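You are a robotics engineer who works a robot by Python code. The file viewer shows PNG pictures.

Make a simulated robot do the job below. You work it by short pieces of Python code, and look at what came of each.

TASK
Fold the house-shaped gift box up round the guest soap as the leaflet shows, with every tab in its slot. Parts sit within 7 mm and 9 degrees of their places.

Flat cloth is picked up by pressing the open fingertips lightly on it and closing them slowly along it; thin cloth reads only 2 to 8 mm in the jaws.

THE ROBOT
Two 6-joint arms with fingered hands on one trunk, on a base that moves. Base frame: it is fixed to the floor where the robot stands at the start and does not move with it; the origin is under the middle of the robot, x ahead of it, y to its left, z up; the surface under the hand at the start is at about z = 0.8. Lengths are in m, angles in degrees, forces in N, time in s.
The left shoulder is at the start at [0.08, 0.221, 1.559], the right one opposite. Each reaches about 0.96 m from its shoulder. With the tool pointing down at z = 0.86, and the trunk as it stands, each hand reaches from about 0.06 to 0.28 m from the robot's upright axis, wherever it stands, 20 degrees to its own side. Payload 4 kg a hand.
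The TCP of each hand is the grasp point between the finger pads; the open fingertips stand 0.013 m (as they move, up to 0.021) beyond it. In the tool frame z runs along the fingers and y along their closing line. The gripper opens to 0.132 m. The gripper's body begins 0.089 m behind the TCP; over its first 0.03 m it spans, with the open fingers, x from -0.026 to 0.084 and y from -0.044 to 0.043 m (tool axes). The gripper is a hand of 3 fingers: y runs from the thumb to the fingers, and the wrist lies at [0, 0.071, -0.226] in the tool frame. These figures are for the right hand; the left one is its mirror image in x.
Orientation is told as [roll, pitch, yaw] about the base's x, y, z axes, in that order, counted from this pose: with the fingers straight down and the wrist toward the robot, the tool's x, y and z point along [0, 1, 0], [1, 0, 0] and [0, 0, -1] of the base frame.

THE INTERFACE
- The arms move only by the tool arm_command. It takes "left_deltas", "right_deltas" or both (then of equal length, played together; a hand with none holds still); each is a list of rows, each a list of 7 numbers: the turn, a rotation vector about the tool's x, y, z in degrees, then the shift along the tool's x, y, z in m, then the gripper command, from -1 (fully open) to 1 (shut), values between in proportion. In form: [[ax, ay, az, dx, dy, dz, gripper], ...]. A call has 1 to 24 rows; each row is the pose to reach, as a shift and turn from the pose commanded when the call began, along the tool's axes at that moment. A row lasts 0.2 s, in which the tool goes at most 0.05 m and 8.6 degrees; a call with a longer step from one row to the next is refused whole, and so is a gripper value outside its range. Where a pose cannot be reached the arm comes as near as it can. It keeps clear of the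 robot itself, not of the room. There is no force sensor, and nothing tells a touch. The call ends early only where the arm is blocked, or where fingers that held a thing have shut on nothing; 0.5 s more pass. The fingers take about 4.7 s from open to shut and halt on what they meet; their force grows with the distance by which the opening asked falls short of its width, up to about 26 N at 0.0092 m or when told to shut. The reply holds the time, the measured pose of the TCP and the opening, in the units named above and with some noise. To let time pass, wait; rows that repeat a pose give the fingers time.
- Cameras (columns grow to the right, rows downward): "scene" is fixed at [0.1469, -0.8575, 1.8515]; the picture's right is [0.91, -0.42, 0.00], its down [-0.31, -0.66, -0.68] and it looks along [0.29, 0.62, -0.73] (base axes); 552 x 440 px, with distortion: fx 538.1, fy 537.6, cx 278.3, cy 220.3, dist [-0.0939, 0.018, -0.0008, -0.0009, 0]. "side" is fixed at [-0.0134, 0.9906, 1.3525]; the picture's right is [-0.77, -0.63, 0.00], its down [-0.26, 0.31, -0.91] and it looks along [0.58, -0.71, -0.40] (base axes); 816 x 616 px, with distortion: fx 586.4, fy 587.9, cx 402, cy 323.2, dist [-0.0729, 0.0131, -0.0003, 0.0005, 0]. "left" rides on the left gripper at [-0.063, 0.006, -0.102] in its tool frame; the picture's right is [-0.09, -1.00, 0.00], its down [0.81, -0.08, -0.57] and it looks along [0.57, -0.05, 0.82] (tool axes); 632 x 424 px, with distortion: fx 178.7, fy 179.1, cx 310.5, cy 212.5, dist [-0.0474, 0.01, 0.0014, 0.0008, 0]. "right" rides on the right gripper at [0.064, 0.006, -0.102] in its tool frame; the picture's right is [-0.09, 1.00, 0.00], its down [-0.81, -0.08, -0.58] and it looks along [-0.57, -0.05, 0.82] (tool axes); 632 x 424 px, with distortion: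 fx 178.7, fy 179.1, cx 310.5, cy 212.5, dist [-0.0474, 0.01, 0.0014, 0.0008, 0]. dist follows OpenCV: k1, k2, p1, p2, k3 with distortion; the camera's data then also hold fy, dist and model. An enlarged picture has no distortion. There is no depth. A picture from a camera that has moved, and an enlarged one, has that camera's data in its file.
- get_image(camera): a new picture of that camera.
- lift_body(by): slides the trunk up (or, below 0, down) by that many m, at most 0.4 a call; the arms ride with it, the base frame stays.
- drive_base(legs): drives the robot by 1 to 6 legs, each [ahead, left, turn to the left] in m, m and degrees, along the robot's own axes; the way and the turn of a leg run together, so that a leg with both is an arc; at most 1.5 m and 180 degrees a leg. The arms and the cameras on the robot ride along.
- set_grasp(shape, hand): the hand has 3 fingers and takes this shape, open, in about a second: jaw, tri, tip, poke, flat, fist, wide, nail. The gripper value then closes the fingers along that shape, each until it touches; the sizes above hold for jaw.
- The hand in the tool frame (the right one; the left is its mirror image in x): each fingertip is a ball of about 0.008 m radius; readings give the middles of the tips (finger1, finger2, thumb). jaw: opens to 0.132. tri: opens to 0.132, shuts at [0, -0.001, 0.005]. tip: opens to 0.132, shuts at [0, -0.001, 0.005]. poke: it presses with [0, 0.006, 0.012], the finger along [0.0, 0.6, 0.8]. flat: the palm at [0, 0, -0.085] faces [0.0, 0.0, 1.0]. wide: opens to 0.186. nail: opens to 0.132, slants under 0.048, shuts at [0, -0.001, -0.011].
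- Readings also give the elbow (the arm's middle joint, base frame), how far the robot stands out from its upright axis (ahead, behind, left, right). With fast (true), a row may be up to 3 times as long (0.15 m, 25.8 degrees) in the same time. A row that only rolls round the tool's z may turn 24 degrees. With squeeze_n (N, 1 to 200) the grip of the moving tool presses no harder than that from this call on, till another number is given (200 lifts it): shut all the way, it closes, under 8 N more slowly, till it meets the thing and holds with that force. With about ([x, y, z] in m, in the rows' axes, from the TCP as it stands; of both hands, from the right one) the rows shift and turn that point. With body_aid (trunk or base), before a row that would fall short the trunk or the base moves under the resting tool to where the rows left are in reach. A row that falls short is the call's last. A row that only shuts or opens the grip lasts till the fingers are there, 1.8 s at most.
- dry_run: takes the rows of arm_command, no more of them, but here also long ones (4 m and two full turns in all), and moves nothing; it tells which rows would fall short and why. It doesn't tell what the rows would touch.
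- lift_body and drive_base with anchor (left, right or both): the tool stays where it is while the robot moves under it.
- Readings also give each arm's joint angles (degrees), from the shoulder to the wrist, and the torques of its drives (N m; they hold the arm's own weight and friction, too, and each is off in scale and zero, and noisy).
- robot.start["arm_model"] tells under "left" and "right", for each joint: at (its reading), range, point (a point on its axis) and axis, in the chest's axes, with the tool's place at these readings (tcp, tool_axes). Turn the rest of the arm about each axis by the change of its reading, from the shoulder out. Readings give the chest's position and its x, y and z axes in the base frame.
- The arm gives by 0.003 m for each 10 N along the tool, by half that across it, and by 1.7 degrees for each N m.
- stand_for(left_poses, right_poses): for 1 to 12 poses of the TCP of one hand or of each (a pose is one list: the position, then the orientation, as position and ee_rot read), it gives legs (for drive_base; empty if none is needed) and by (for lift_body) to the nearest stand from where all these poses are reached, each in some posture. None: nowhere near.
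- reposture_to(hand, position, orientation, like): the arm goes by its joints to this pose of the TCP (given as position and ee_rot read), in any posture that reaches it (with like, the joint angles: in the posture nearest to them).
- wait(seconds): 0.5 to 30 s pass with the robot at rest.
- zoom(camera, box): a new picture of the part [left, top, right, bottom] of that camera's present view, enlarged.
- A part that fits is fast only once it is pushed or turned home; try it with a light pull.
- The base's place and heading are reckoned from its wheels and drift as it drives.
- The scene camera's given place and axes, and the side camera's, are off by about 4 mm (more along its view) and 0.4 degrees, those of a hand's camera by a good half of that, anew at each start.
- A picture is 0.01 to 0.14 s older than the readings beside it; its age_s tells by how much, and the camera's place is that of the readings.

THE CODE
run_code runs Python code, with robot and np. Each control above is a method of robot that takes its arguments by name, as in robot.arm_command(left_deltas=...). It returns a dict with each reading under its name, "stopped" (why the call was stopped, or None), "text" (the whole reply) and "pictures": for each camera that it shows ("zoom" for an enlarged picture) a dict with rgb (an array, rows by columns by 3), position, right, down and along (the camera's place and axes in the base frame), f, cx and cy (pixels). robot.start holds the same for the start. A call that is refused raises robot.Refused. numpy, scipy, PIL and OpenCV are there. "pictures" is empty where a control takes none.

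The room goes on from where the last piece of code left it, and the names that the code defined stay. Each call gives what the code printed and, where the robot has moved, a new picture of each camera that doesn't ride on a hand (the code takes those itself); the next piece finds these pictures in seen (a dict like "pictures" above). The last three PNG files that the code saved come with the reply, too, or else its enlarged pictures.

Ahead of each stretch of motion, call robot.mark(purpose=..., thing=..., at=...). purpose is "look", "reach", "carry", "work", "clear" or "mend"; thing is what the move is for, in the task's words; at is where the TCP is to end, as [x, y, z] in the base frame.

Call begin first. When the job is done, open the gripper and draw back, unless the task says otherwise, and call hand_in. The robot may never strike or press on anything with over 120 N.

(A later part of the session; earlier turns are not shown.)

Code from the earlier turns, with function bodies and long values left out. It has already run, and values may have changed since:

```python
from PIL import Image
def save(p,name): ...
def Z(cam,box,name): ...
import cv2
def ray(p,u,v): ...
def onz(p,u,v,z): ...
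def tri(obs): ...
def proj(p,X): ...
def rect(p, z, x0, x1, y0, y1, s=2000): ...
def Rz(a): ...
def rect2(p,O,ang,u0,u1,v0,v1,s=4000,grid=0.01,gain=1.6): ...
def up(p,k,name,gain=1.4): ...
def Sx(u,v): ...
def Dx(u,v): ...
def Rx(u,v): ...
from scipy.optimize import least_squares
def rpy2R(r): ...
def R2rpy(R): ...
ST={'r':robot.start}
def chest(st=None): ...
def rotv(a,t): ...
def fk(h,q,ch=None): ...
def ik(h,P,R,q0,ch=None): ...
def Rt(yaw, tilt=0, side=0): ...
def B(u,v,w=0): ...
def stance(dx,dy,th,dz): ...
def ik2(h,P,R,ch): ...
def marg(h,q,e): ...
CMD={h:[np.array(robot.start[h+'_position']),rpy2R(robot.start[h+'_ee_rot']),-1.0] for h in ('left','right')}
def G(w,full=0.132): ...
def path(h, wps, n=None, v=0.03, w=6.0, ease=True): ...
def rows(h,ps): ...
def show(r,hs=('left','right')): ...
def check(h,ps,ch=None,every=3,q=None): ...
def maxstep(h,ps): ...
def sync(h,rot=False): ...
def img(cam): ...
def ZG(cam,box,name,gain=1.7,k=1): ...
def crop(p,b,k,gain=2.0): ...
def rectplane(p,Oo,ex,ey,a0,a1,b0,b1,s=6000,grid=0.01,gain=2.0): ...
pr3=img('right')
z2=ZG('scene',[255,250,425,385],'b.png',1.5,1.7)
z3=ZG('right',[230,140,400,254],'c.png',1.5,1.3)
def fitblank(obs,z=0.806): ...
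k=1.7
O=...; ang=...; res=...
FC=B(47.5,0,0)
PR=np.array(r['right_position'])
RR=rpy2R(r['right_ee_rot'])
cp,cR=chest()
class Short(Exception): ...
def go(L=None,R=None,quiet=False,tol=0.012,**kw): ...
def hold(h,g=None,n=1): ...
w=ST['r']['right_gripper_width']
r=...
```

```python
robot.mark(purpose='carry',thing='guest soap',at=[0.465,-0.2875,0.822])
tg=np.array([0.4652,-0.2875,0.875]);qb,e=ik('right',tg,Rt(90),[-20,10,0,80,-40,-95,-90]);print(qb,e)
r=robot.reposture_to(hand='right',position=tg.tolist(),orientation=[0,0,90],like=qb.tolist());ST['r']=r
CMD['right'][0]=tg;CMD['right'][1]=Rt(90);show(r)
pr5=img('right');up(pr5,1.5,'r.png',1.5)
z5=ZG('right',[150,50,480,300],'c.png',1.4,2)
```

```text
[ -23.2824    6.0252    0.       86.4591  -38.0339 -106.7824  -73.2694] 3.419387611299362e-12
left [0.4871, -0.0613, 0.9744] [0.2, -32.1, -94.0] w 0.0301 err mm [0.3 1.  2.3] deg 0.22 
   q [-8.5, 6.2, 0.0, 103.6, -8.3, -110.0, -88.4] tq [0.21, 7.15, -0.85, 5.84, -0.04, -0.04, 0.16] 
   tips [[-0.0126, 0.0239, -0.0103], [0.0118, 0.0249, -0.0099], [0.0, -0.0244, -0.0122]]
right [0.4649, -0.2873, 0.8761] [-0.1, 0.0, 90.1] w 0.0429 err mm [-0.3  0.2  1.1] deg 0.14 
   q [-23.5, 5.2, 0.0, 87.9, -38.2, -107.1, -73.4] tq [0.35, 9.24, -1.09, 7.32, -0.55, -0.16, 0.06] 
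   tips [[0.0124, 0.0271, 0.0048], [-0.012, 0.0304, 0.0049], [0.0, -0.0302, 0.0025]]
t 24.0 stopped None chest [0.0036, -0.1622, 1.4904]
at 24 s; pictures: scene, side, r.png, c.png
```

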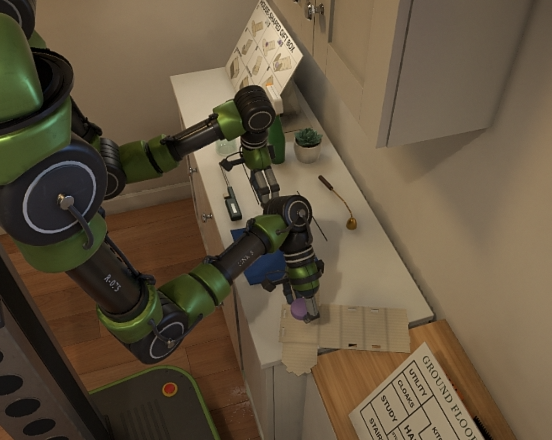

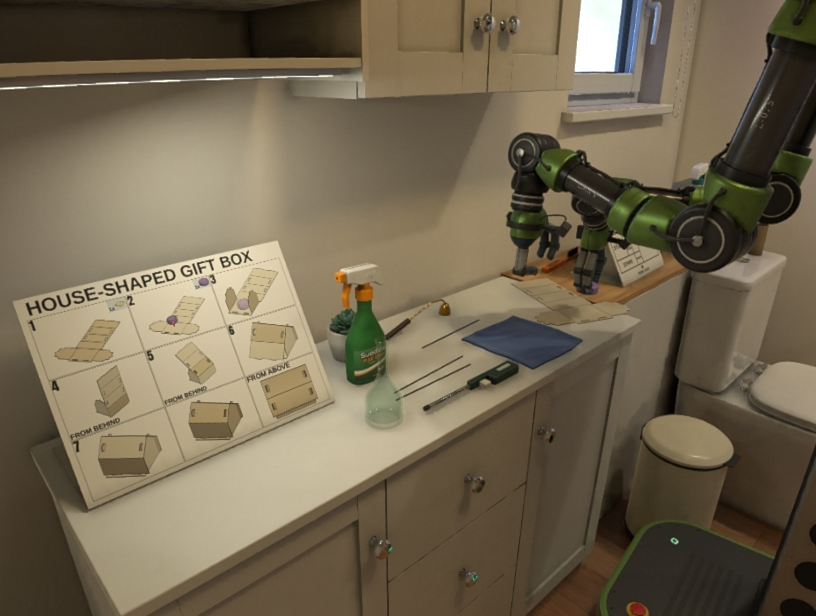

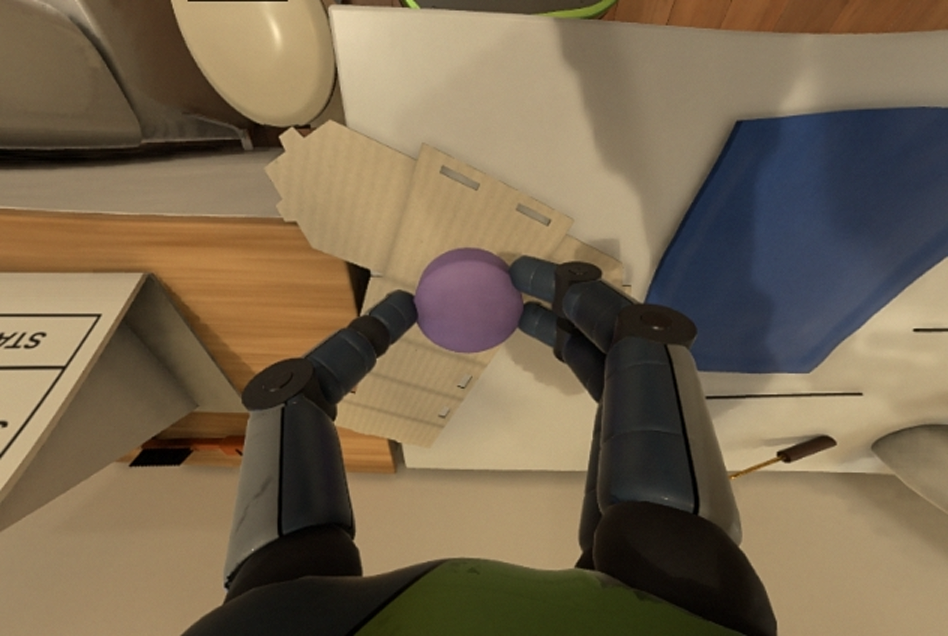

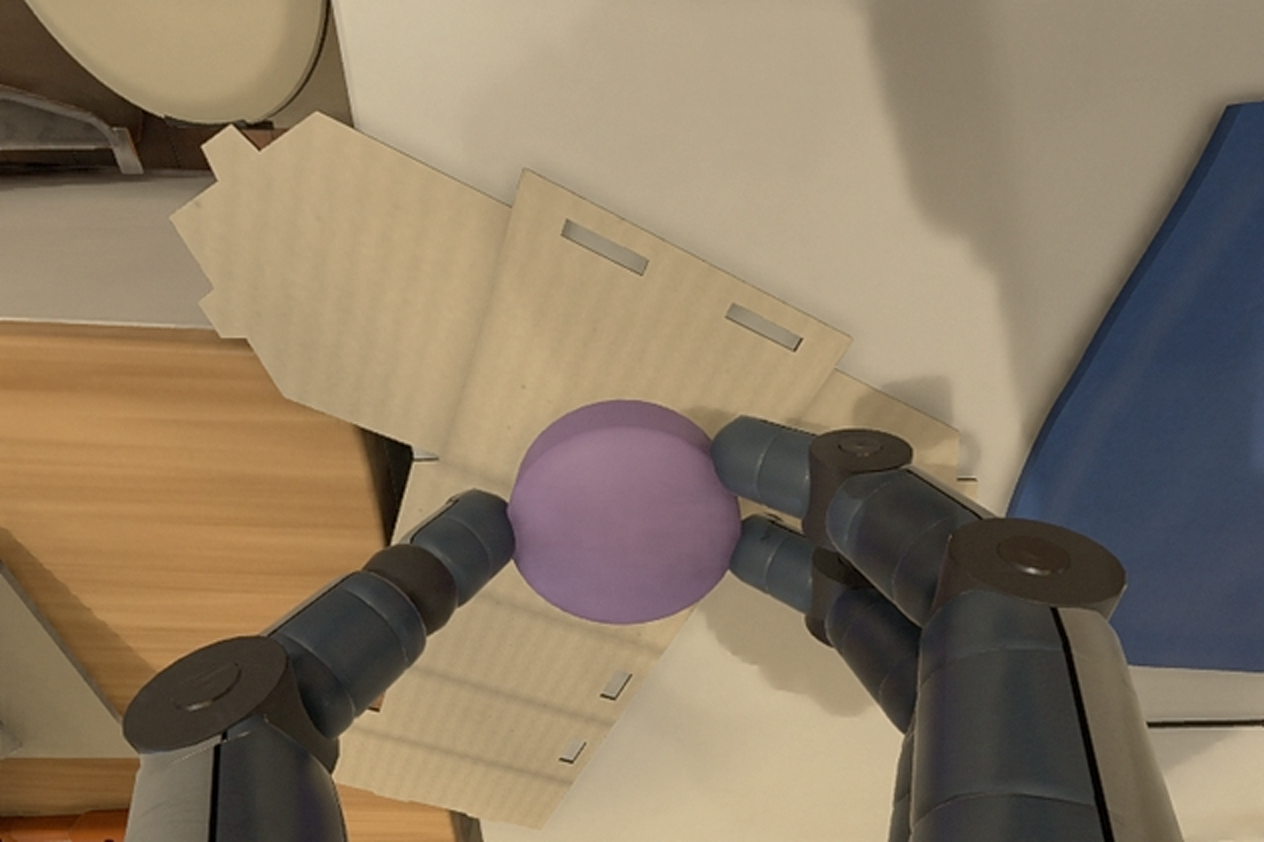

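```python
Os,angs=O.copy(),ang
def fit3(obs,x0=None):
    M=np.array([list(m)+[0]*(3-len(m)) for *_,m in obs])/1000
    def f(x): return np.concatenate([proj(p,x[:3]+Rz(x[3])@M[i])[0]-[u,v] for i,(p,u,v,_) in enumerate(obs)])
    s=least_squares(f,np.r_[O,ang] if x0 is None else x0,x_scale=[1e-3,1e-3,1e-3,1]);return s.x[:3],s.x[3],s.fun.round(1)
def K(p,k,u,v,m): return (p,(u+.5)/k-.5,(v+.5)/k-.5,m)
obs=[K(z5,2,524,169,(0,-50)),K(z5,2,851,336,(0,50)),K(z5,2,170,217,(47.5,-130.5)),K(z5,2,317,112,(9.2,-98.5)),K(z5,2,285,397,(85.8,-98.5)),K(z5,2,959,432,(9.2,98.5)),K(z5,2,541,828,(289,57.6)),K(z5,2,616,685,(162.8,47.7)),K(z5,2,573,752,(214.7,47.7))]
print(fit3(obs));print(fitblank(obs))
pts=np.array([onz(z5,u/2,v/2,0.876+0.002) for u,v in [(630,427),(628,624),(514,530),(741,525)]]);print(pts,pts.mean(0))
print('counter right edge',onz(z5,333/2,0,0.8045),onz(z5,354/2,130/2,0.8045),'ledge front',onz(z5,0,319/2,0.8045),onz(z5,210/2,326/2,0.8045),'cloth',onz(z5,1010/2,510/2,0.808),onz(z5,1055/2,400/2,0.808))
print('sign',onz(pr5,147/1.5,274/1.5,0.806))
```

```text
(array([ 0.4269, -0.2618,  0.8059]), np.float64(-29.25301225575368), array([-0.1, -0.1,  0.3,  1.1,  0.1,  0.2,  0.1, -0.5, -0.1,  0.1, -0.6, -1.2, -0. ,  1.1,  0.2, -0. ,  0. , -0.4]))
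(array([ 0.4267, -0.2616,  0.806 ]), np.float64(-29.276010430927677), array([[-0.2,  0.1],
       [ 0.5,  0.4],
       [-0.1,  0.1],
       [-0.4,  0.2],
       [-0.1, -0.1],
       [-1. , -0.5],
       [ 2.1, -0.5],
       [-0.1,  0.2],
       [-0.7,  0.1]]))
[[ 0.4424 -0.283   0.878 ]
 [ 0.4911 -0.2873  0.878 ]
 [ 0.4629 -0.3087  0.878 ]
 [ 0.4658 -0.2619  0.878 ]] [ 0.4656 -0.2852  0.878 ]
counter right edge [ 0.3683 -0.3416  0.8045] [ 0.3911 -0.3452  0.8045] ledge front [ 0.4245 -0.4623  0.8045] [ 0.4318 -0.403   0.8045] cloth [ 0.5141 -0.1559  0.808 ] [ 0.475  -0.1542  0.808 ]
sign [ 0.4596 -0.5225  0.806 ]
at 24 s; pictures: none, as the robot has not moved
```

```python
O,ang,_=fit3(obs)
robot.mark(purpose='carry',thing='guest soap',at=[0.4652,-0.2868,0.8217])
p=path('right',[([0.4652,-0.2868,0.8217],None,None)],n=6)
print(robot.dry_run(right_deltas=rows('right',p))['text'][:40])
go(R=p+[(p[-1][0],p[-1][1],G(0.058))])
z6=ZG('right',[150,50,480,300],'c.png',1.4,2)
```

```text
every row is in reach
right fingertips a
NOTE ["right joints allow a turn about the tool's z of: [30.0, -100.0]"]
right [0.4651, -0.2874, 0.8227] [0.0, 0.0, 90.1] w 0.057 err mm [-0.1 -0.6  1. ] deg 0.1 
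   q [-23.5, 6.6, 0.0, 77.2, -36.8, -99.9, -67.7] tq [0.17, 9.18, -0.97, 7.9, -0.66, -0.35, 0.05] 
   tips [[0.0127, 0.0375, 0.005], [-0.0124, 0.0366, 0.0045], [0.0001, -0.0369, 0.0038]]
t 26.2 stopped None chest [0.0036, -0.1622, 1.4904]
at 26 s; pictures: scene, side, c.png
```

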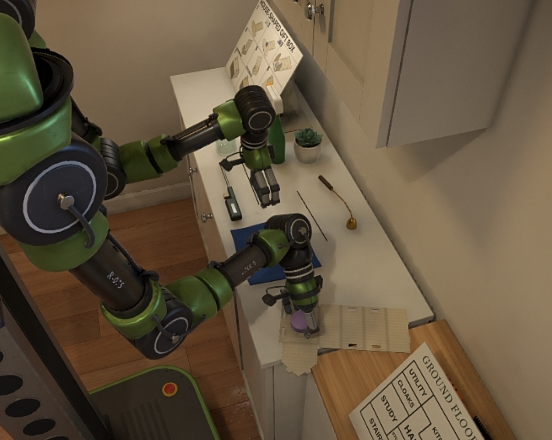

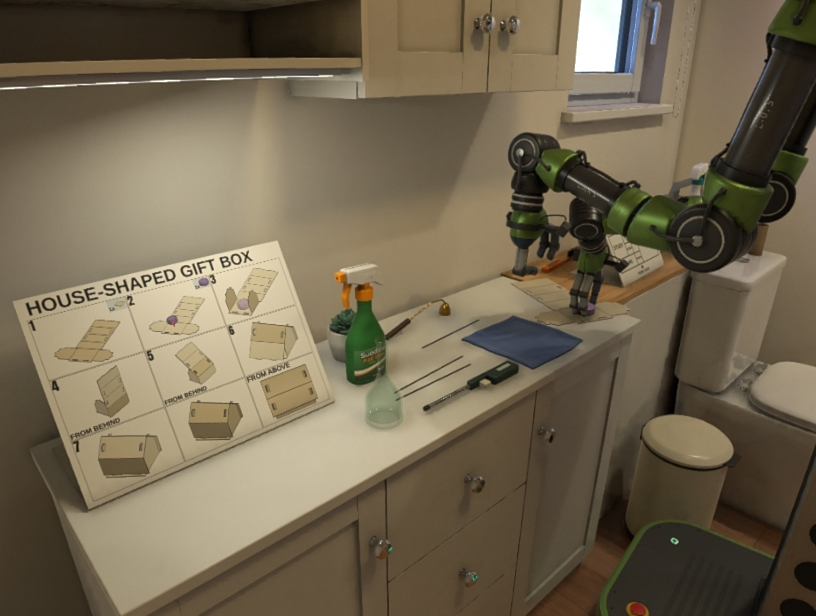

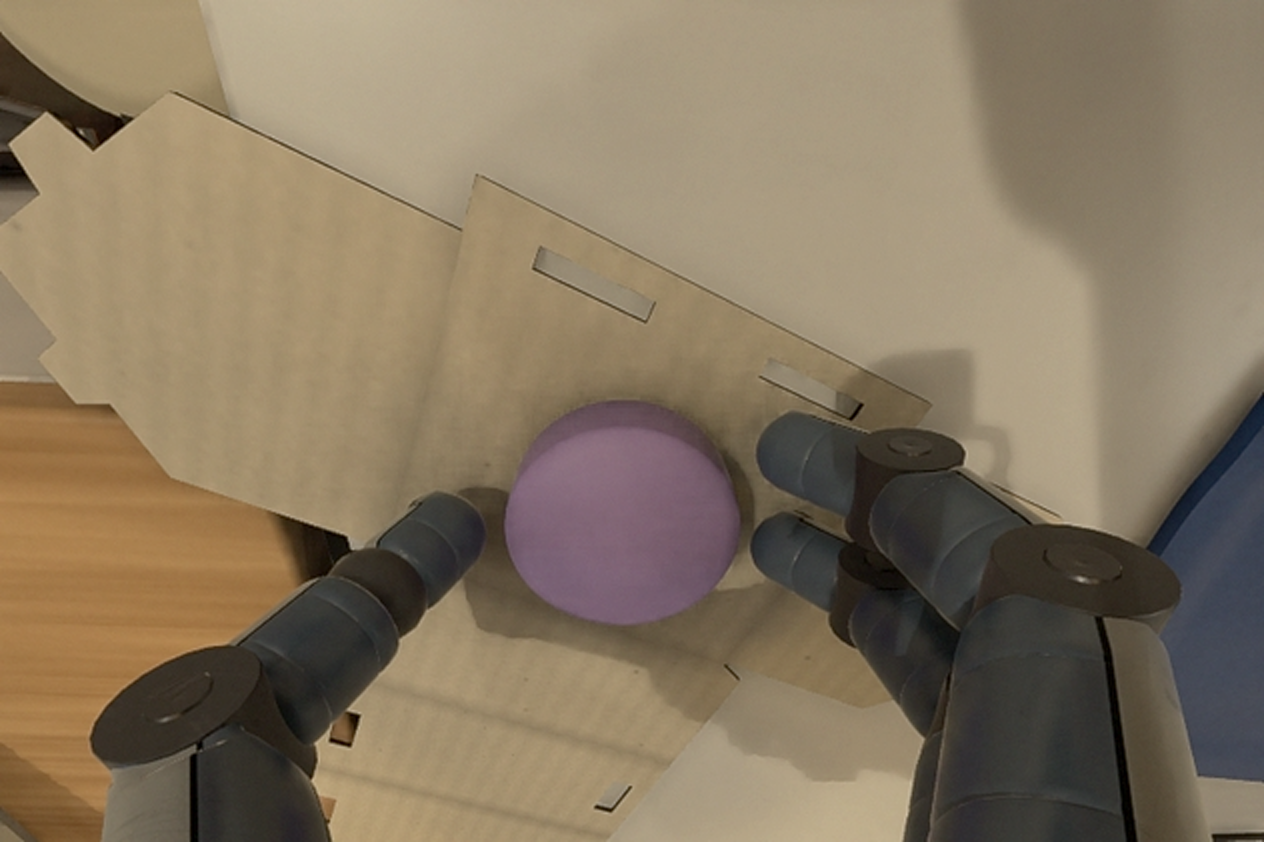

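```python
obs=[K(z6,2,477,175,(0,-50)),K(z6,2,932,405,(0,50)),K(z6,2,173,94,(9.2,-98.5)),K(z6,2,171,477,(85.8,-98.5)),K(z6,2,862,708,(85.8,98.5)),K(z6,2,613,798,(162.8,47.7))]
print(fit3(obs))
def toB(X): return (np.array(X)-O)@Rz(ang)*1000
SHAPE={'left':'nail','right':'jaw'}
def wid(g): return 0.132*(1-g)/2
def tips(h,g,shape=None):
    w=wid(g);shape=shape or SHAPE[h]
    if shape=='nail' and w<0.049: return np.array([0,-(w/2+0.0094),-0.0122]),np.array([0,w/2+0.0094,-0.0101])
    return np.array([0,-(w/2+0.0085),0.004]),np.array([0,w/2+0.008,0.005])
def elbow2(a,b,l1,l2,sgn):
    d=b-a;D=np.linalg.norm(d);e=d/D;x=(D*D+l1*l1-l2*l2)/(2*D);hh=np.sqrt(max(l1*l1-x*x,0))
    n=np.array([0,e[2],-e[1]]);n*=np.sign(n[1])*sgn;return a+e*x+n*hh
def caps(h,P,R,g,q=None,ch=None,shape=None):
    th,fi=tips(h,g,shape);m=1 if h=='right' else -1;C=[]
    tb=np.array([0,-.030,-.092]);ip=elbow2(tb,th,.049,.057,-1)
    C+=[('thumb',ip,th,.009),('thumbp',tb,ip,.012)]
    fb=np.array([0,.027,-.092])
    if fi[2]<0: dip=fi+[0,.020,-.013]
    else:
        a=np.radians(np.interp(wid(g),[0,.06,.132],[22,15,-10]));dip=fi+np.array([0,np.sin(a),-np.cos(a)])*.024
    pip=elbow2(fb,dip,.051,.033,1)
    for x in (-.012,.012):
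        o=np.array([x,0,0]);C+=[('fing',dip+o,fi+o,.0085),('fingm',pip+o,dip+o,.0105),('fingp',fb+o,pip+o,.011)]
    C+=[('body',np.array([0,-.018,-.118]),np.array([0,.012,-.125]),.036),('neck',np.array([0,0,-.14]),np.array([0,.05,-.2]),.036),('wrist',np.array([0,.071,-.226]),np.array([0,.071,-.2261]),.058),('cam',np.array([m*.03,.006,-.125]),np.array([m*.070,.006,-.112]),.017)]
    C=[(n,P+R@a,P+R@b,r) for n,a,b,r in C]
    if q is not None:
        pts=fk(h,q,ch)[2];C+=[('fore',pts[4],pts[5],.05),('elb',pts[3],pts[4],.07),('upper',pts[1],pts[3],.06)]
    return C
TT=np.linspace(0,1,13)[:,None]
def cpts(C): return [(n,a+(b-a)*TT,r) for n,a,b,r in C]
def cdist(C1,C2):
    best=(9,)
    for n1,p1,r1 in cpts(C1):
        for n2,p2,r2 in cpts(C2):
            d=np.linalg.norm(p1[:,None]-p2[None],axis=2).min()-r1-r2
            if d<best[0]: best=(d,n1,n2)
    return (round(best[0]*1000),)+best[1:]
def pdist(C,X):
    best=(9,)
    for n1,p1,r1 in cpts(C):
        d=np.linalg.norm(p1[:,None]-X[None],axis=2).min()-r1
        if d<best[0]: best=(d,n1)
    return (round(best[0]*1000,1),best[1])
RC=Rz(-7.7);C0=np.array([0.3455,-0.3385,0])
def boxd(X,lo,hi): return np.linalg.norm(np.maximum(np.maximum(np.array(lo)-X,X-np.array(hi)),0),axis=1)
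sg=np.array([np.array([.459,-.522,.806])+a*np.array([.118,-.014,.226])+b*(RC@[0,-.2,0]) for a in np.linspace(0,1,20) for b in np.linspace(0,1,12)]+[np.array([.62,-.545,.806])+a*np.array([-.06,.008,.17]) for a in np.linspace(0,1,12)])
def envd(C):
    best=(9,)
    for n,p,r in cpts(C):
        X=(p-C0)@RC
        for nm,lo,hi in (('counter',[0,0,0],[.42,1.2,.8044]),('ledge',[.094,-1,0],[.44,-.018,.8044]),('wall',[.432,-2,0],[1,2,3]),('cab',[.215,.05,1.30],[1,1.2,3])):
            d=boxd(X,lo,hi).min()-r
            if d<best[0]: best=(d,n,nm)
    s=pdist(C,sg)
    return (round(best[0]*1000,1),)+best[1:],('sign',)+s
def RB(yaw,tilt=0,side=0): return Rt(yaw+ang,tilt,side)
def TH(h,uvw,R,w): return (B(*uvw)-R@tips(h,G(w))[0],R,G(w))
def preview(L=None,R=None,dz=0,every=2,box=None):
    n=len(L or R);L=L or hold('left',n=n);R=R or hold('right',n=n)
    cp,cR=chest();ch=(cp+[0.003,0,dz-0.002],cR);ql=ST['r']['left_joint angles'];qr=ST['r']['right_joint angles']
    for i in range(n):
        ql,el=ik('left',L[i][0],L[i][1],ql,ch);qr,er=ik('right',R[i][0],R[i][1],qr,ch)
        if i%every==0 or i==n-1 or el>.5 or er>.5:
            a=caps('left',*L[i],ql,ch);b=caps('right',*R[i],qr,ch);ea,eb=envd(a),envd(b)
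            s=f"{i} L{ql[3:].round(0)} e{el:.0f} R{qr[3:].round(0)} e{er:.0f} LR{cdist(a,b)} L{ea[0]} R{eb[0]} sign{eb[1][1]:.0f}"
            if box is not None: s+=f" boxL{pdist(a,box)} boxR{pdist(b,box)}"
            print(s.replace('np.float64','').replace("'",''))
DZ=0.07;up_=np.array([0,0,DZ])
Rg=RB(90,60);Lh=RB(-90,25)
a=TH('right',(42,-146,-13),Rg,0.04)
P0=CMD['right'][0]
pR=path('right',[(P0+[0,0,0.028],Rt(89,2),None),(B(40,-50,70),Rt(75,32),G(0.05)),(a[0]+up_,Rg,a[2])],n=16)
b=TH('left',(120,30,11.3+12),Lh,0.03)
pL=path('left',[([0.53,-0.12,0.965],Rt(-105,30),None),(b[0]+up_,Lh,None)],n=16)
print(maxstep('left',pL),maxstep('right',pR))
preview(pL,pR)
def gab(sgn,th,s=55,n=10.2,u=42):
    t=np.radians(th);return (u,sgn*(50+s*np.cos(t)+n*np.sin(t)),s*np.sin(t)-n*np.cos(t))
print('--')
arc=[a]+[TH('right',gab(-1,t),Rg,0.04) for t in (0,30,60,90,110,125)]
preview([TH('left',(120,30,11.3),Lh,0.03)]*7,arc,dz=-DZ,every=1)
```

```text
(array([ 0.4275, -0.2622,  0.8056]), np.float64(-29.339307373280977), array([ 0.6,  0.8, -0.6, -0.2, -0.6, -0.9,  0.6,  0.3, -0.1, -0. ,  0.4,  0.1]))
(np.float64(0.023903758081754985), np.float64(3.3713891013857933)) (np.float64(0.01647469100826849), np.float64(5.468125060162334))
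0 L[ 103.   -9. -110.  -89.] e0 R[  78.  -37. -101.  -68.] e0 LR(62, fingp, wrist) L((91.5), wrist, cab) R((9.0), fing, counter) sign173
2 L[  97.   -9. -108.  -90.] e0 R[  85.  -34. -104.  -71.] e0 LR(64, fingp, wrist) L((72.5), wrist, cab) R((33.0), thumb, counter) sign173
4 L[  89.  -10. -106.  -92.] e0 R[  93.  -25. -102.  -72.] e0 LR(90, fingp, wrist) L((59.4), wrist, cab) R((39.0), thumb, counter) sign162
6 L[  85.  -11. -104.  -90.] e0 R[  99.  -16. -100.  -73.] e0 LR(105, fingm, fingp) L((62.5), wrist, cab) R((40.4), thumb, counter) sign148
8 L[  79.  -12. -101.  -88.] e0 R[102.  -6. -96. -76.] e0 LR(95, fingm, fingp) L((69.9), wrist, cab) R((41.9), thumb, counter) sign132
10 L[ 71. -13. -97. -86.] e0 R[105.   3. -92. -81.] e0 LR(93, fingm, fingm) L((81.5), wrist, cab) R((48.3), thumb, ledge) sign124
12 L[ 60. -14. -92. -84.] e0 R[104.  13. -89. -88.] e0 LR(89, fingm, fing) L((96.9), wrist, cab) R((55.3), thumb, ledge) sign120
14 L[ 51. -15. -87. -82.] e0 R[102.  19. -89. -94.] e0 LR(88, fingm, fing) L((87.4), thumb, counter) R((60.3), thumb, ledge) sign118
15 L[ 49. -15. -87. -81.] e0 R[102.  20. -89. -95.] e0 LR(89, fingm, fing) L((85.8), thumb, counter) R((60.9), thumb, ledge) sign118
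--
0 L[ 46. -15. -84. -81.] e0 R[102.  20. -89. -95.] e0 LR(86, fingm, fing) L((3.8), thumb, counter) R((29.2), thumb, ledge) sign96
1 L[ 46. -15. -84. -81.] e0 R[102.  20. -87. -87.] e0 LR(54, fingm, fing) L((3.8), thumb, counter) R((14.2), thumb, ledge) sign92
2 L[ 46. -15. -84. -81.] e0 R[108.  20. -91. -85.] e0 LR(51, fingm, fing) L((3.8), thumb, counter) R((21.1), thumb, ledge) sign105
3 L[ 46. -15. -84. -81.] e0 R[111.  20. -94. -80.] e0 LR(42, fingp, fing) L((3.8), thumb, counter) R((35.9), thumb, counter) sign116
4 L[ 46. -15. -84. -81.] e0 R[113.  19. -94. -75.] e0 LR(38, fingp, fing) L((3.8), thumb, counter) R((47.5), thumb, counter) sign125
5 L[ 46. -15. -84. -81.] e0 R[112.  19. -93. -71.] e0 LR(32, cam, fing) L((3.8), thumb, counter) R((47.7), thumb, counter) sign131
6 L[ 46. -15. -84. -81.] e0 R[111.  19. -92. -69.] e0 LR(20, cam, fing) L((3.8), thumb, counter) R((43.4), thumb, counter) sign135
at 26 s; pictures: none, as the robot has not moved
```

```python
def dry(L=None,R=None):
    a={}
    n=len(L or R);idx=np.unique(np.linspace(0,n-1,min(n,24)).round().astype(int))
    if L:a['left_deltas']=rows('left',[L[i] for i in idx])
    if R:a['right_deltas']=rows('right',[R[i] for i in idx])
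    t=robot.dry_run(**a)['text']
    if not t.startswith('every row'): raise Short(t)
robot.mark(purpose='reach',thing='gift box right gable',at=a[0].tolist())
dry(pL,pR);go(pL,pR)
pr6=img('right');up(pr6,1.5,'r.png',1.5)
pl6=img('left');up(pl6,1.5,'l.png',1.3)
```

```text
NOTE ["left joints allow a turn about the tool's z of: [80.0, -30.0]", "right joints allow a turn about the tool's z of: [40.0, -60.0]"]
left [0.5345, -0.3175, 0.9003] [0.0, -25.1, -119.0] w 0.0301 err mm [1.6 0.5 1.8] deg 0.27 
   q [-36.7, 34.7, 0.0, 50.1, -14.7, -86.8, -81.3] tq [0.32, 14.51, -1.13, 6.16, -0.12, 0.03, 0.07] 
   tips [[-0.0126, 0.0239, -0.0103], [0.0118, 0.0249, -0.0099], [0.0, -0.0244, -0.0122]]
right [0.398, -0.4019, 0.8902] [0.1, -60.2, 60.8] w 0.0408 err mm [ 0.6 -1.7  0.6] deg 0.25 
   q [33.5, -14.1, 0.0, 101.5, 20.1, -88.9, -95.0] tq [-0.34, 3.83, -1.02, 7.57, 0.39, -0.08, 0.06] 
   tips [[0.0125, 0.0286, 0.005], [-0.012, 0.0281, 0.0055], [0.0001, -0.0301, 0.0041]]
t 30.9 stopped None chest [0.0033, -0.1638, 1.492]
at 31 s; pictures: scene, side, r.png, l.png
```

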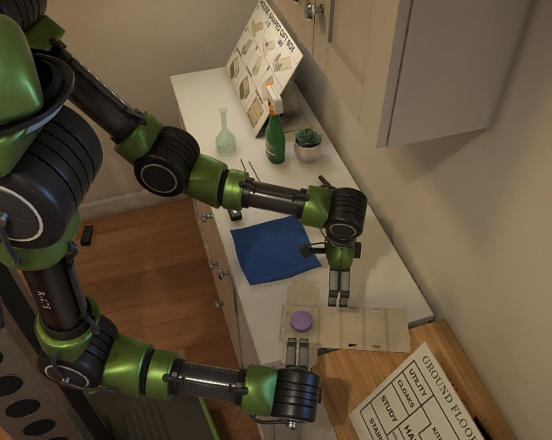

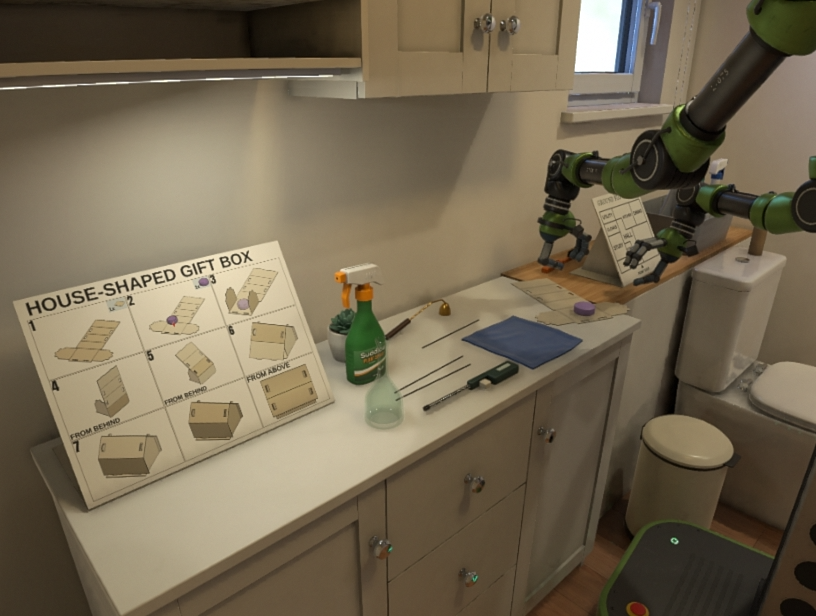

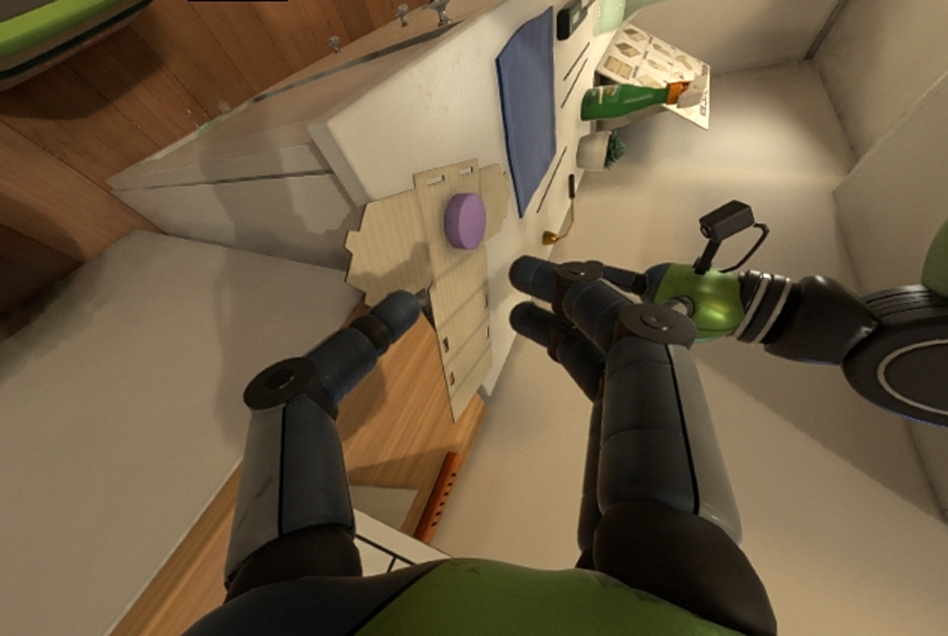

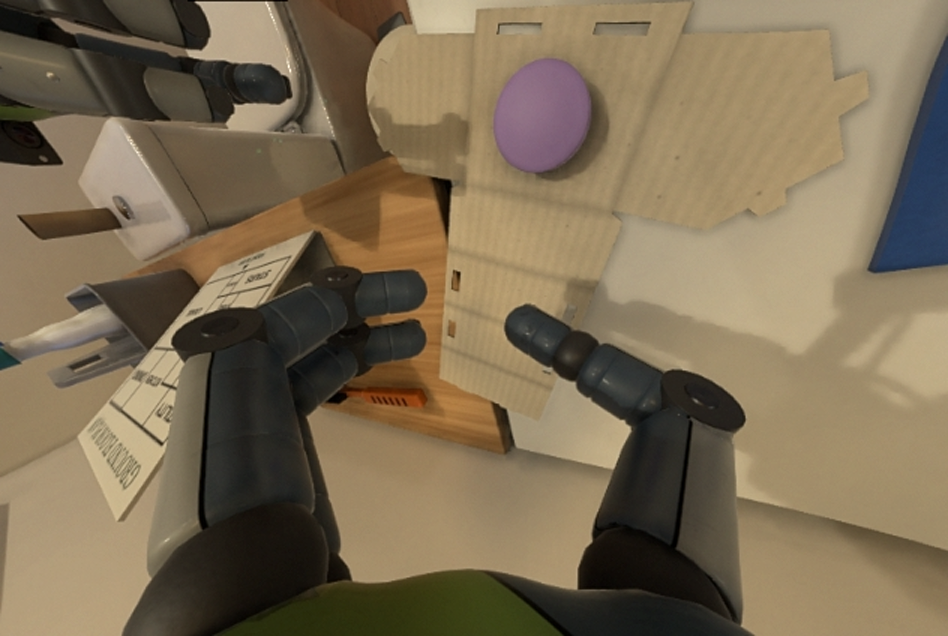

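```python
obs=[K(pl6,1.5,476,9,(0,-50)),K(pl6,1.5,829,30,(9.2,98.5)),K(pl6,1.5,842,161,(47.5,130.5)),K(pl6,1.5,702,228,(85.8,98.5)),K(pl6,1.5,541,418,(289,57.6)),K(pl6,1.5,441,377,(289,-57.6))]
print('left cam',fit3(obs))
CMD['left'][0]=CMD['left'][0]+np.array([.6,.5,1.4])/1000
CMD['right'][0]=CMD['right'][0]+np.array([0,-.4,.6])/1000
def lift(by):
    r=robot.lift_body(by=by);ST['r']=r
    for h in CMD: CMD[h][0]=CMD[h][0]+[0,0,by]
    show(r);return r
lift(-0.07)
pL=path('left',[TH('left',(120,30,11.3-3),Lh,0.03)],n=5)
pR=path('right',[TH('right',(42,-105,-13),Rg,0.04)],n=5)
dry(pL,pR);go(pL,pR)
pr7=img('right');up(pr7,1.5,'r.png',1.5)
zl=ZG('left',[250,150,450,284],'l.png',1.4,1.5)
zs=ZG('side',[510,240,646,343],'s.png',1.5)
```

```text
left cam (array([ 0.4276, -0.2596,  0.8078]), np.float64(-29.396741124555756), array([ 1.1,  0.2, -0.9, -0.2, -0.3, -1.3,  1.8,  1.1, -1.6,  1.3, -0.6, -0.2]))
left [0.5333, -0.3175, 0.8311] [0.0, -25.1, -119.0] w 0.0301 err mm [-0.2  0.   1.2] deg 0.27 
   q [-36.6, 34.7, 0.0, 50.2, -14.7, -86.9, -81.4] tq [0.33, 14.37, -1.22, 6.19, -0.06, -0.02, 0.14] 
   tips [[-0.0126, 0.0239, -0.0103], [0.0118, 0.0249, -0.0099], [0.0, -0.0244, -0.0122]]
right [0.3991, -0.4014, 0.8203] [0.1, -60.2, 60.8] w 0.0408 err mm [ 1.7 -0.8  0.1] deg 0.25 
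   q [33.4, -14.1, 0.0, 101.4, 20.1, -88.9, -94.9] tq [0.28, 3.98, -1.01, 7.44, 0.44, -0.09, -0.02] 
   tips [[0.0125, 0.0286, 0.005], [-0.012, 0.0281, 0.0055], [0.0001, -0.0301, 0.0041]]
t 32.5 stopped None chest [0.0022, -0.1641, 1.4209]
NOTE ["left joints allow a turn about the tool's z of: [80.0, -20.0]", "right joints allow a turn about the tool's z of: [50.0, -70.0]"]
left [0.5345, -0.3189, 0.8146] [0.0, -25.1, -119.0] w 0.0301 err mm [ 1.6 -0.9  1.1] deg 0.27 
   q [-36.7, 35.9, 0.0, 45.1, -14.8, -83.2, -80.3] tq [-0.18, 14.66, -1.19, 5.7, -0.25, -0.07, 0.11] 
   tips [[-0.0126, 0.0239, -0.0103], [0.0118, 0.0249, -0.0099], [0.0, -0.0244, -0.0122]]
right [0.4181, -0.3682, 0.8202] [0.1, -60.2, 60.8] w 0.0408 err mm [ 0.6 -3.7  0.6] deg 0.25 
   q [25.6, -14.1, 0.0, 101.5, 20.1, -86.2, -87.5] tq [-0.61, 3.72, -1.21, 8.09, 0.49, -0.02, 0.11] 
   tips [[0.0125, 0.0286, 0.005], [-0.012, 0.0281, 0.0055], [0.0001, -0.0301, 0.0041]]
t 34.0 stopped None chest [0.0023, -0.1642, 1.4209]
at 34 s; pictures: scene, side, r.png, l.png, s.png
```

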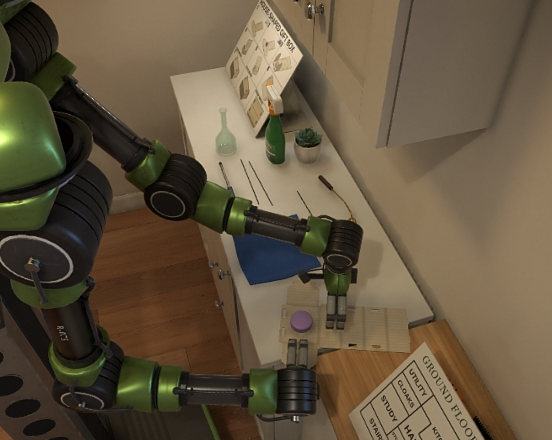

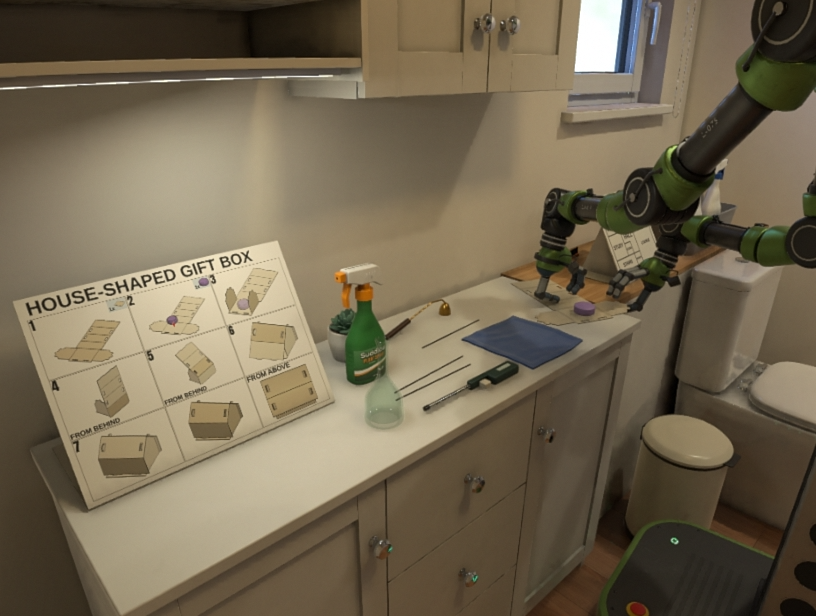

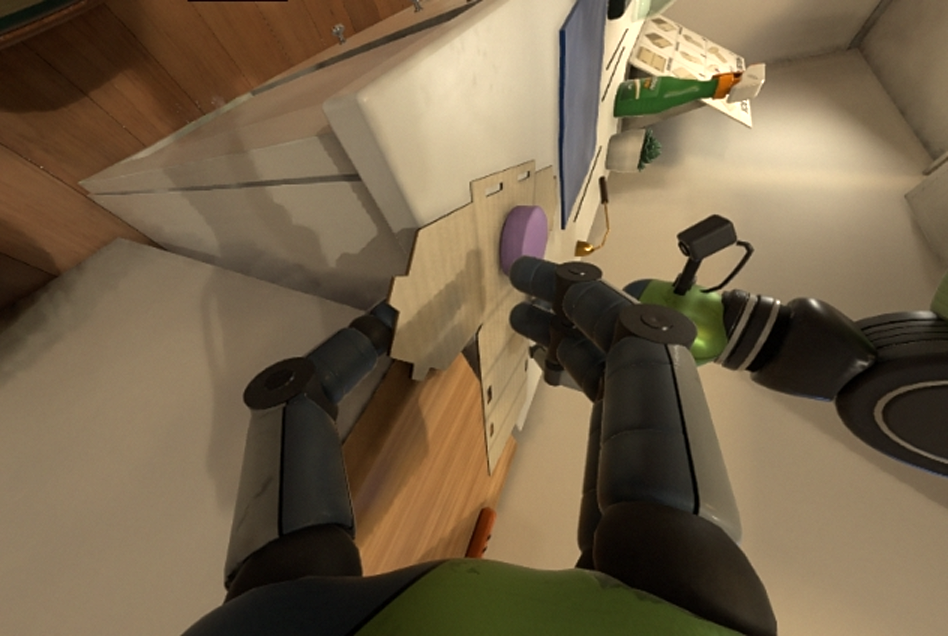

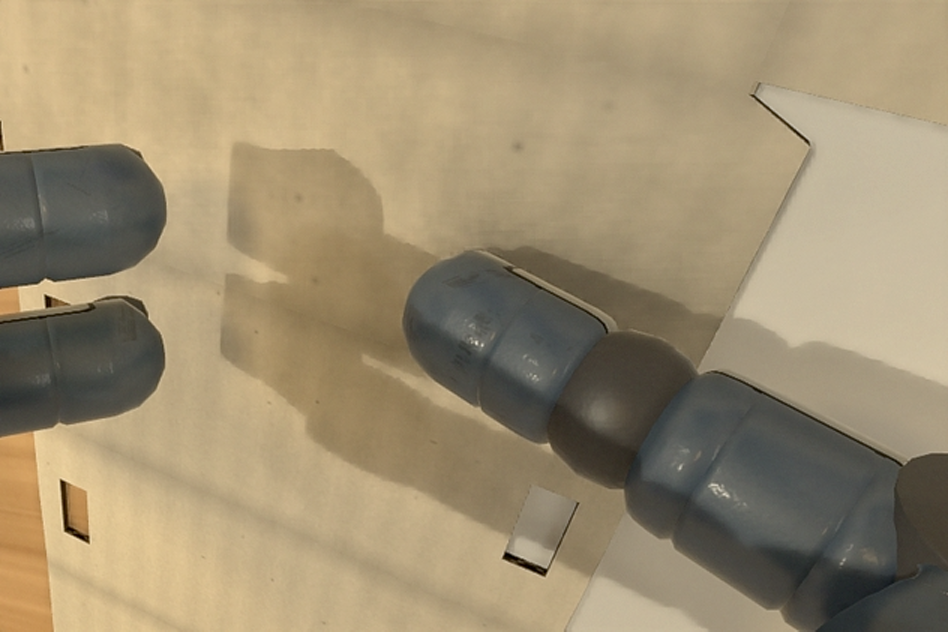

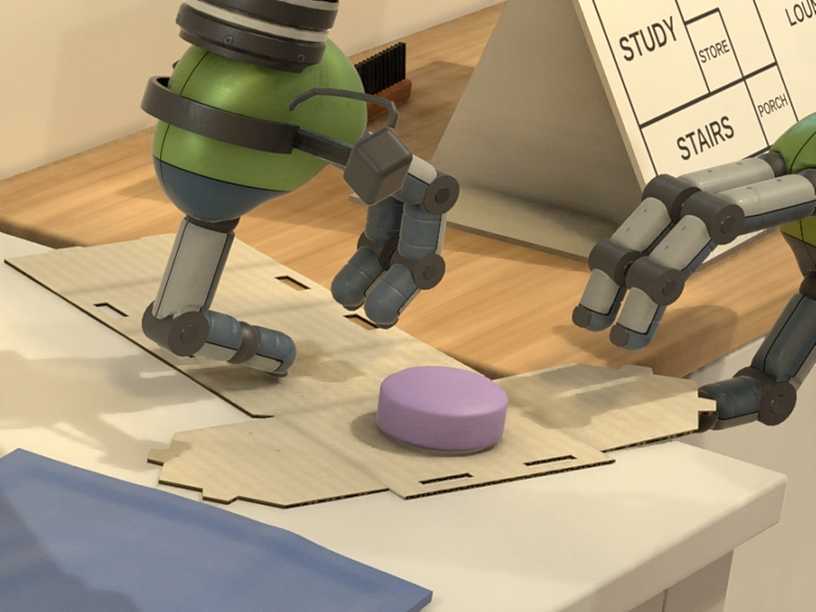

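```python
robot.mark(purpose='work',thing='gift box, hold it down',at=(CMD['left'][0]-[0,0,.003]).tolist())
pL=path('left',[(CMD['left'][0]-[0,0,.003],None,None)],n=2)
go(L=pL)
zs=ZG('side',[510,240,646,343],None,1.5);Image.fromarray(crop(zs,[130,280,360,420],4,1.5)).save('s.png')
```

```text
NOTE ["left joints allow a turn about the tool's z of: [80.0, -20.0]"]
left [0.5331, -0.3178, 0.8121] [0.0, -25.1, -119.0] w 0.0301 err mm [0.2 0.2 1.6] deg 0.27 
   q [-36.7, 35.8, 0.0, 44.9, -14.8, -82.9, -80.2] tq [1.12, 14.54, -0.86, 5.38, -0.23, 0.05, 0.13] 
   tips [[-0.0126, 0.0239, -0.0103], [0.0118, 0.0249, -0.0099], [0.0, -0.0244, -0.0122]]
t 34.8 stopped None chest [0.0023, -0.1641, 1.4209]
at 35 s; pictures: scene, side, s.png
```

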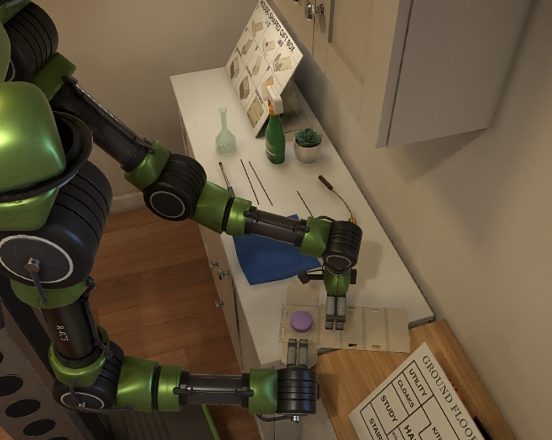

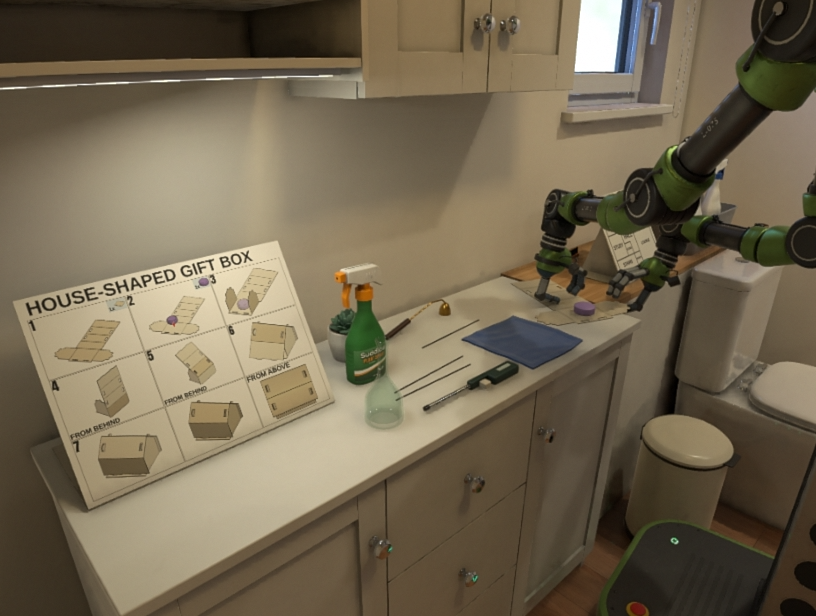

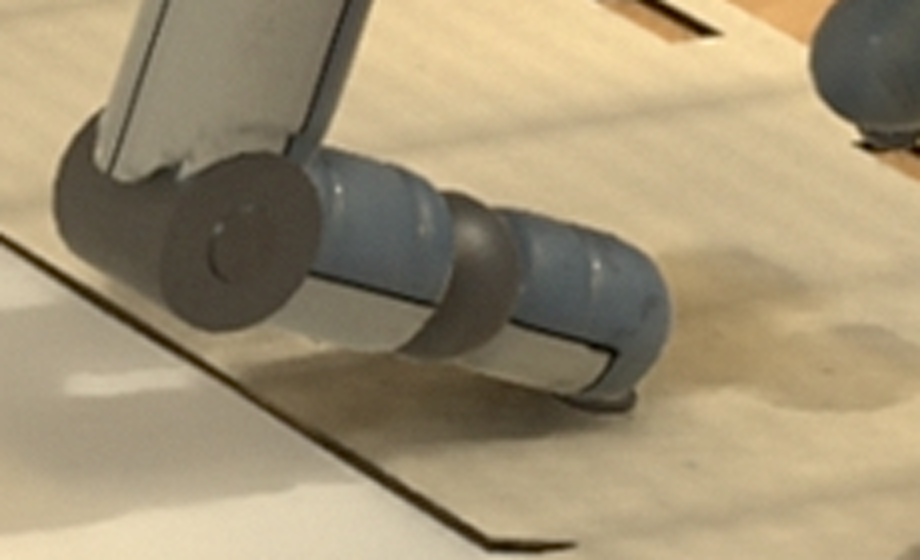

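```python
def shift(pa,pb,b,m=25):
    A=cv2.cvtColor(pa['rgb'],cv2.COLOR_RGB2GRAY).astype(np.float32);Bb=cv2.cvtColor(pb['rgb'],cv2.COLOR_RGB2GRAY).astype(np.float32)
    r=cv2.matchTemplate(Bb[b[1]-m:b[3]+m,b[0]-m:b[2]+m],A[b[1]:b[3],b[0]:b[2]],cv2.TM_CCOEFF_NORMED)
    y,x=np.unravel_index(r.argmax(),r.shape);y=np.clip(y,1,2*m-1);x=np.clip(x,1,2*m-1)
    f=lambda a,b,c:(a-c)/(2*(a-2*b+c))
    return np.round([x-m+f(*r[y,x-1:x+2]),y-m+f(*r[y-1:y+2,x]),r.max()],2)
zla=ZG('left',[250,150,450,284],None)
pL=path('left',[(CMD['left'][0]-[0,0,.003],None,None)],n=2)
go(L=pL)
zs2=ZG('side',[510,240,646,343],None,1.5);Image.fromarray(crop(zs2,[130,280,360,420],4,1.5)).save('s.png')
zlb=ZG('left',[250,150,450,284],'l.png',1.4,1.5)
print('px/mm',(proj(zs,B(120,30,0))-proj(zs,B(120,30,1)))[0])
print('tip',shift(zs,zs2,[255,335,302,380]),'body',shift(zs,zs2,[150,70,300,200]),'finger',shift(zs,zs2,[335,250,440,330]))
print('cam: thumb',shift(zla,zlb,[275,175,400,300]),'card',shift(zla,zlb,[480,40,560,120]))
```

```text
NOTE ["left joints allow a turn about the tool's z of: [80.0, -20.0]"]
left [0.534, -0.3172, 0.8097] [0.0, -25.1, -119.0] w 0.0299 err mm [1.1 0.8 2.2] deg 0.27 
   q [-36.7, 36.0, 0.0, 44.2, -14.8, -82.4, -80.2] tq [1.35, 14.31, -0.61, 5.48, -0.2, 0.22, 0.21] 
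   tips [[-0.0126, 0.0239, -0.0103], [0.0118, 0.0249, -0.0099], [0.0002, -0.023, -0.0122]]
t 35.4 stopped None chest [0.0019, -0.1639, 1.4209]
px/mm [-0.2515  2.1958]
tip [-1.5   2.71  0.98] body [-2.53  4.26  0.99] finger [-2.26  3.78  0.95]
cam: thumb [-3.31  1.29  0.98] card [-6.89  0.98  0.98]
at 35 s; pictures: scene, side, s.png, l.png
```

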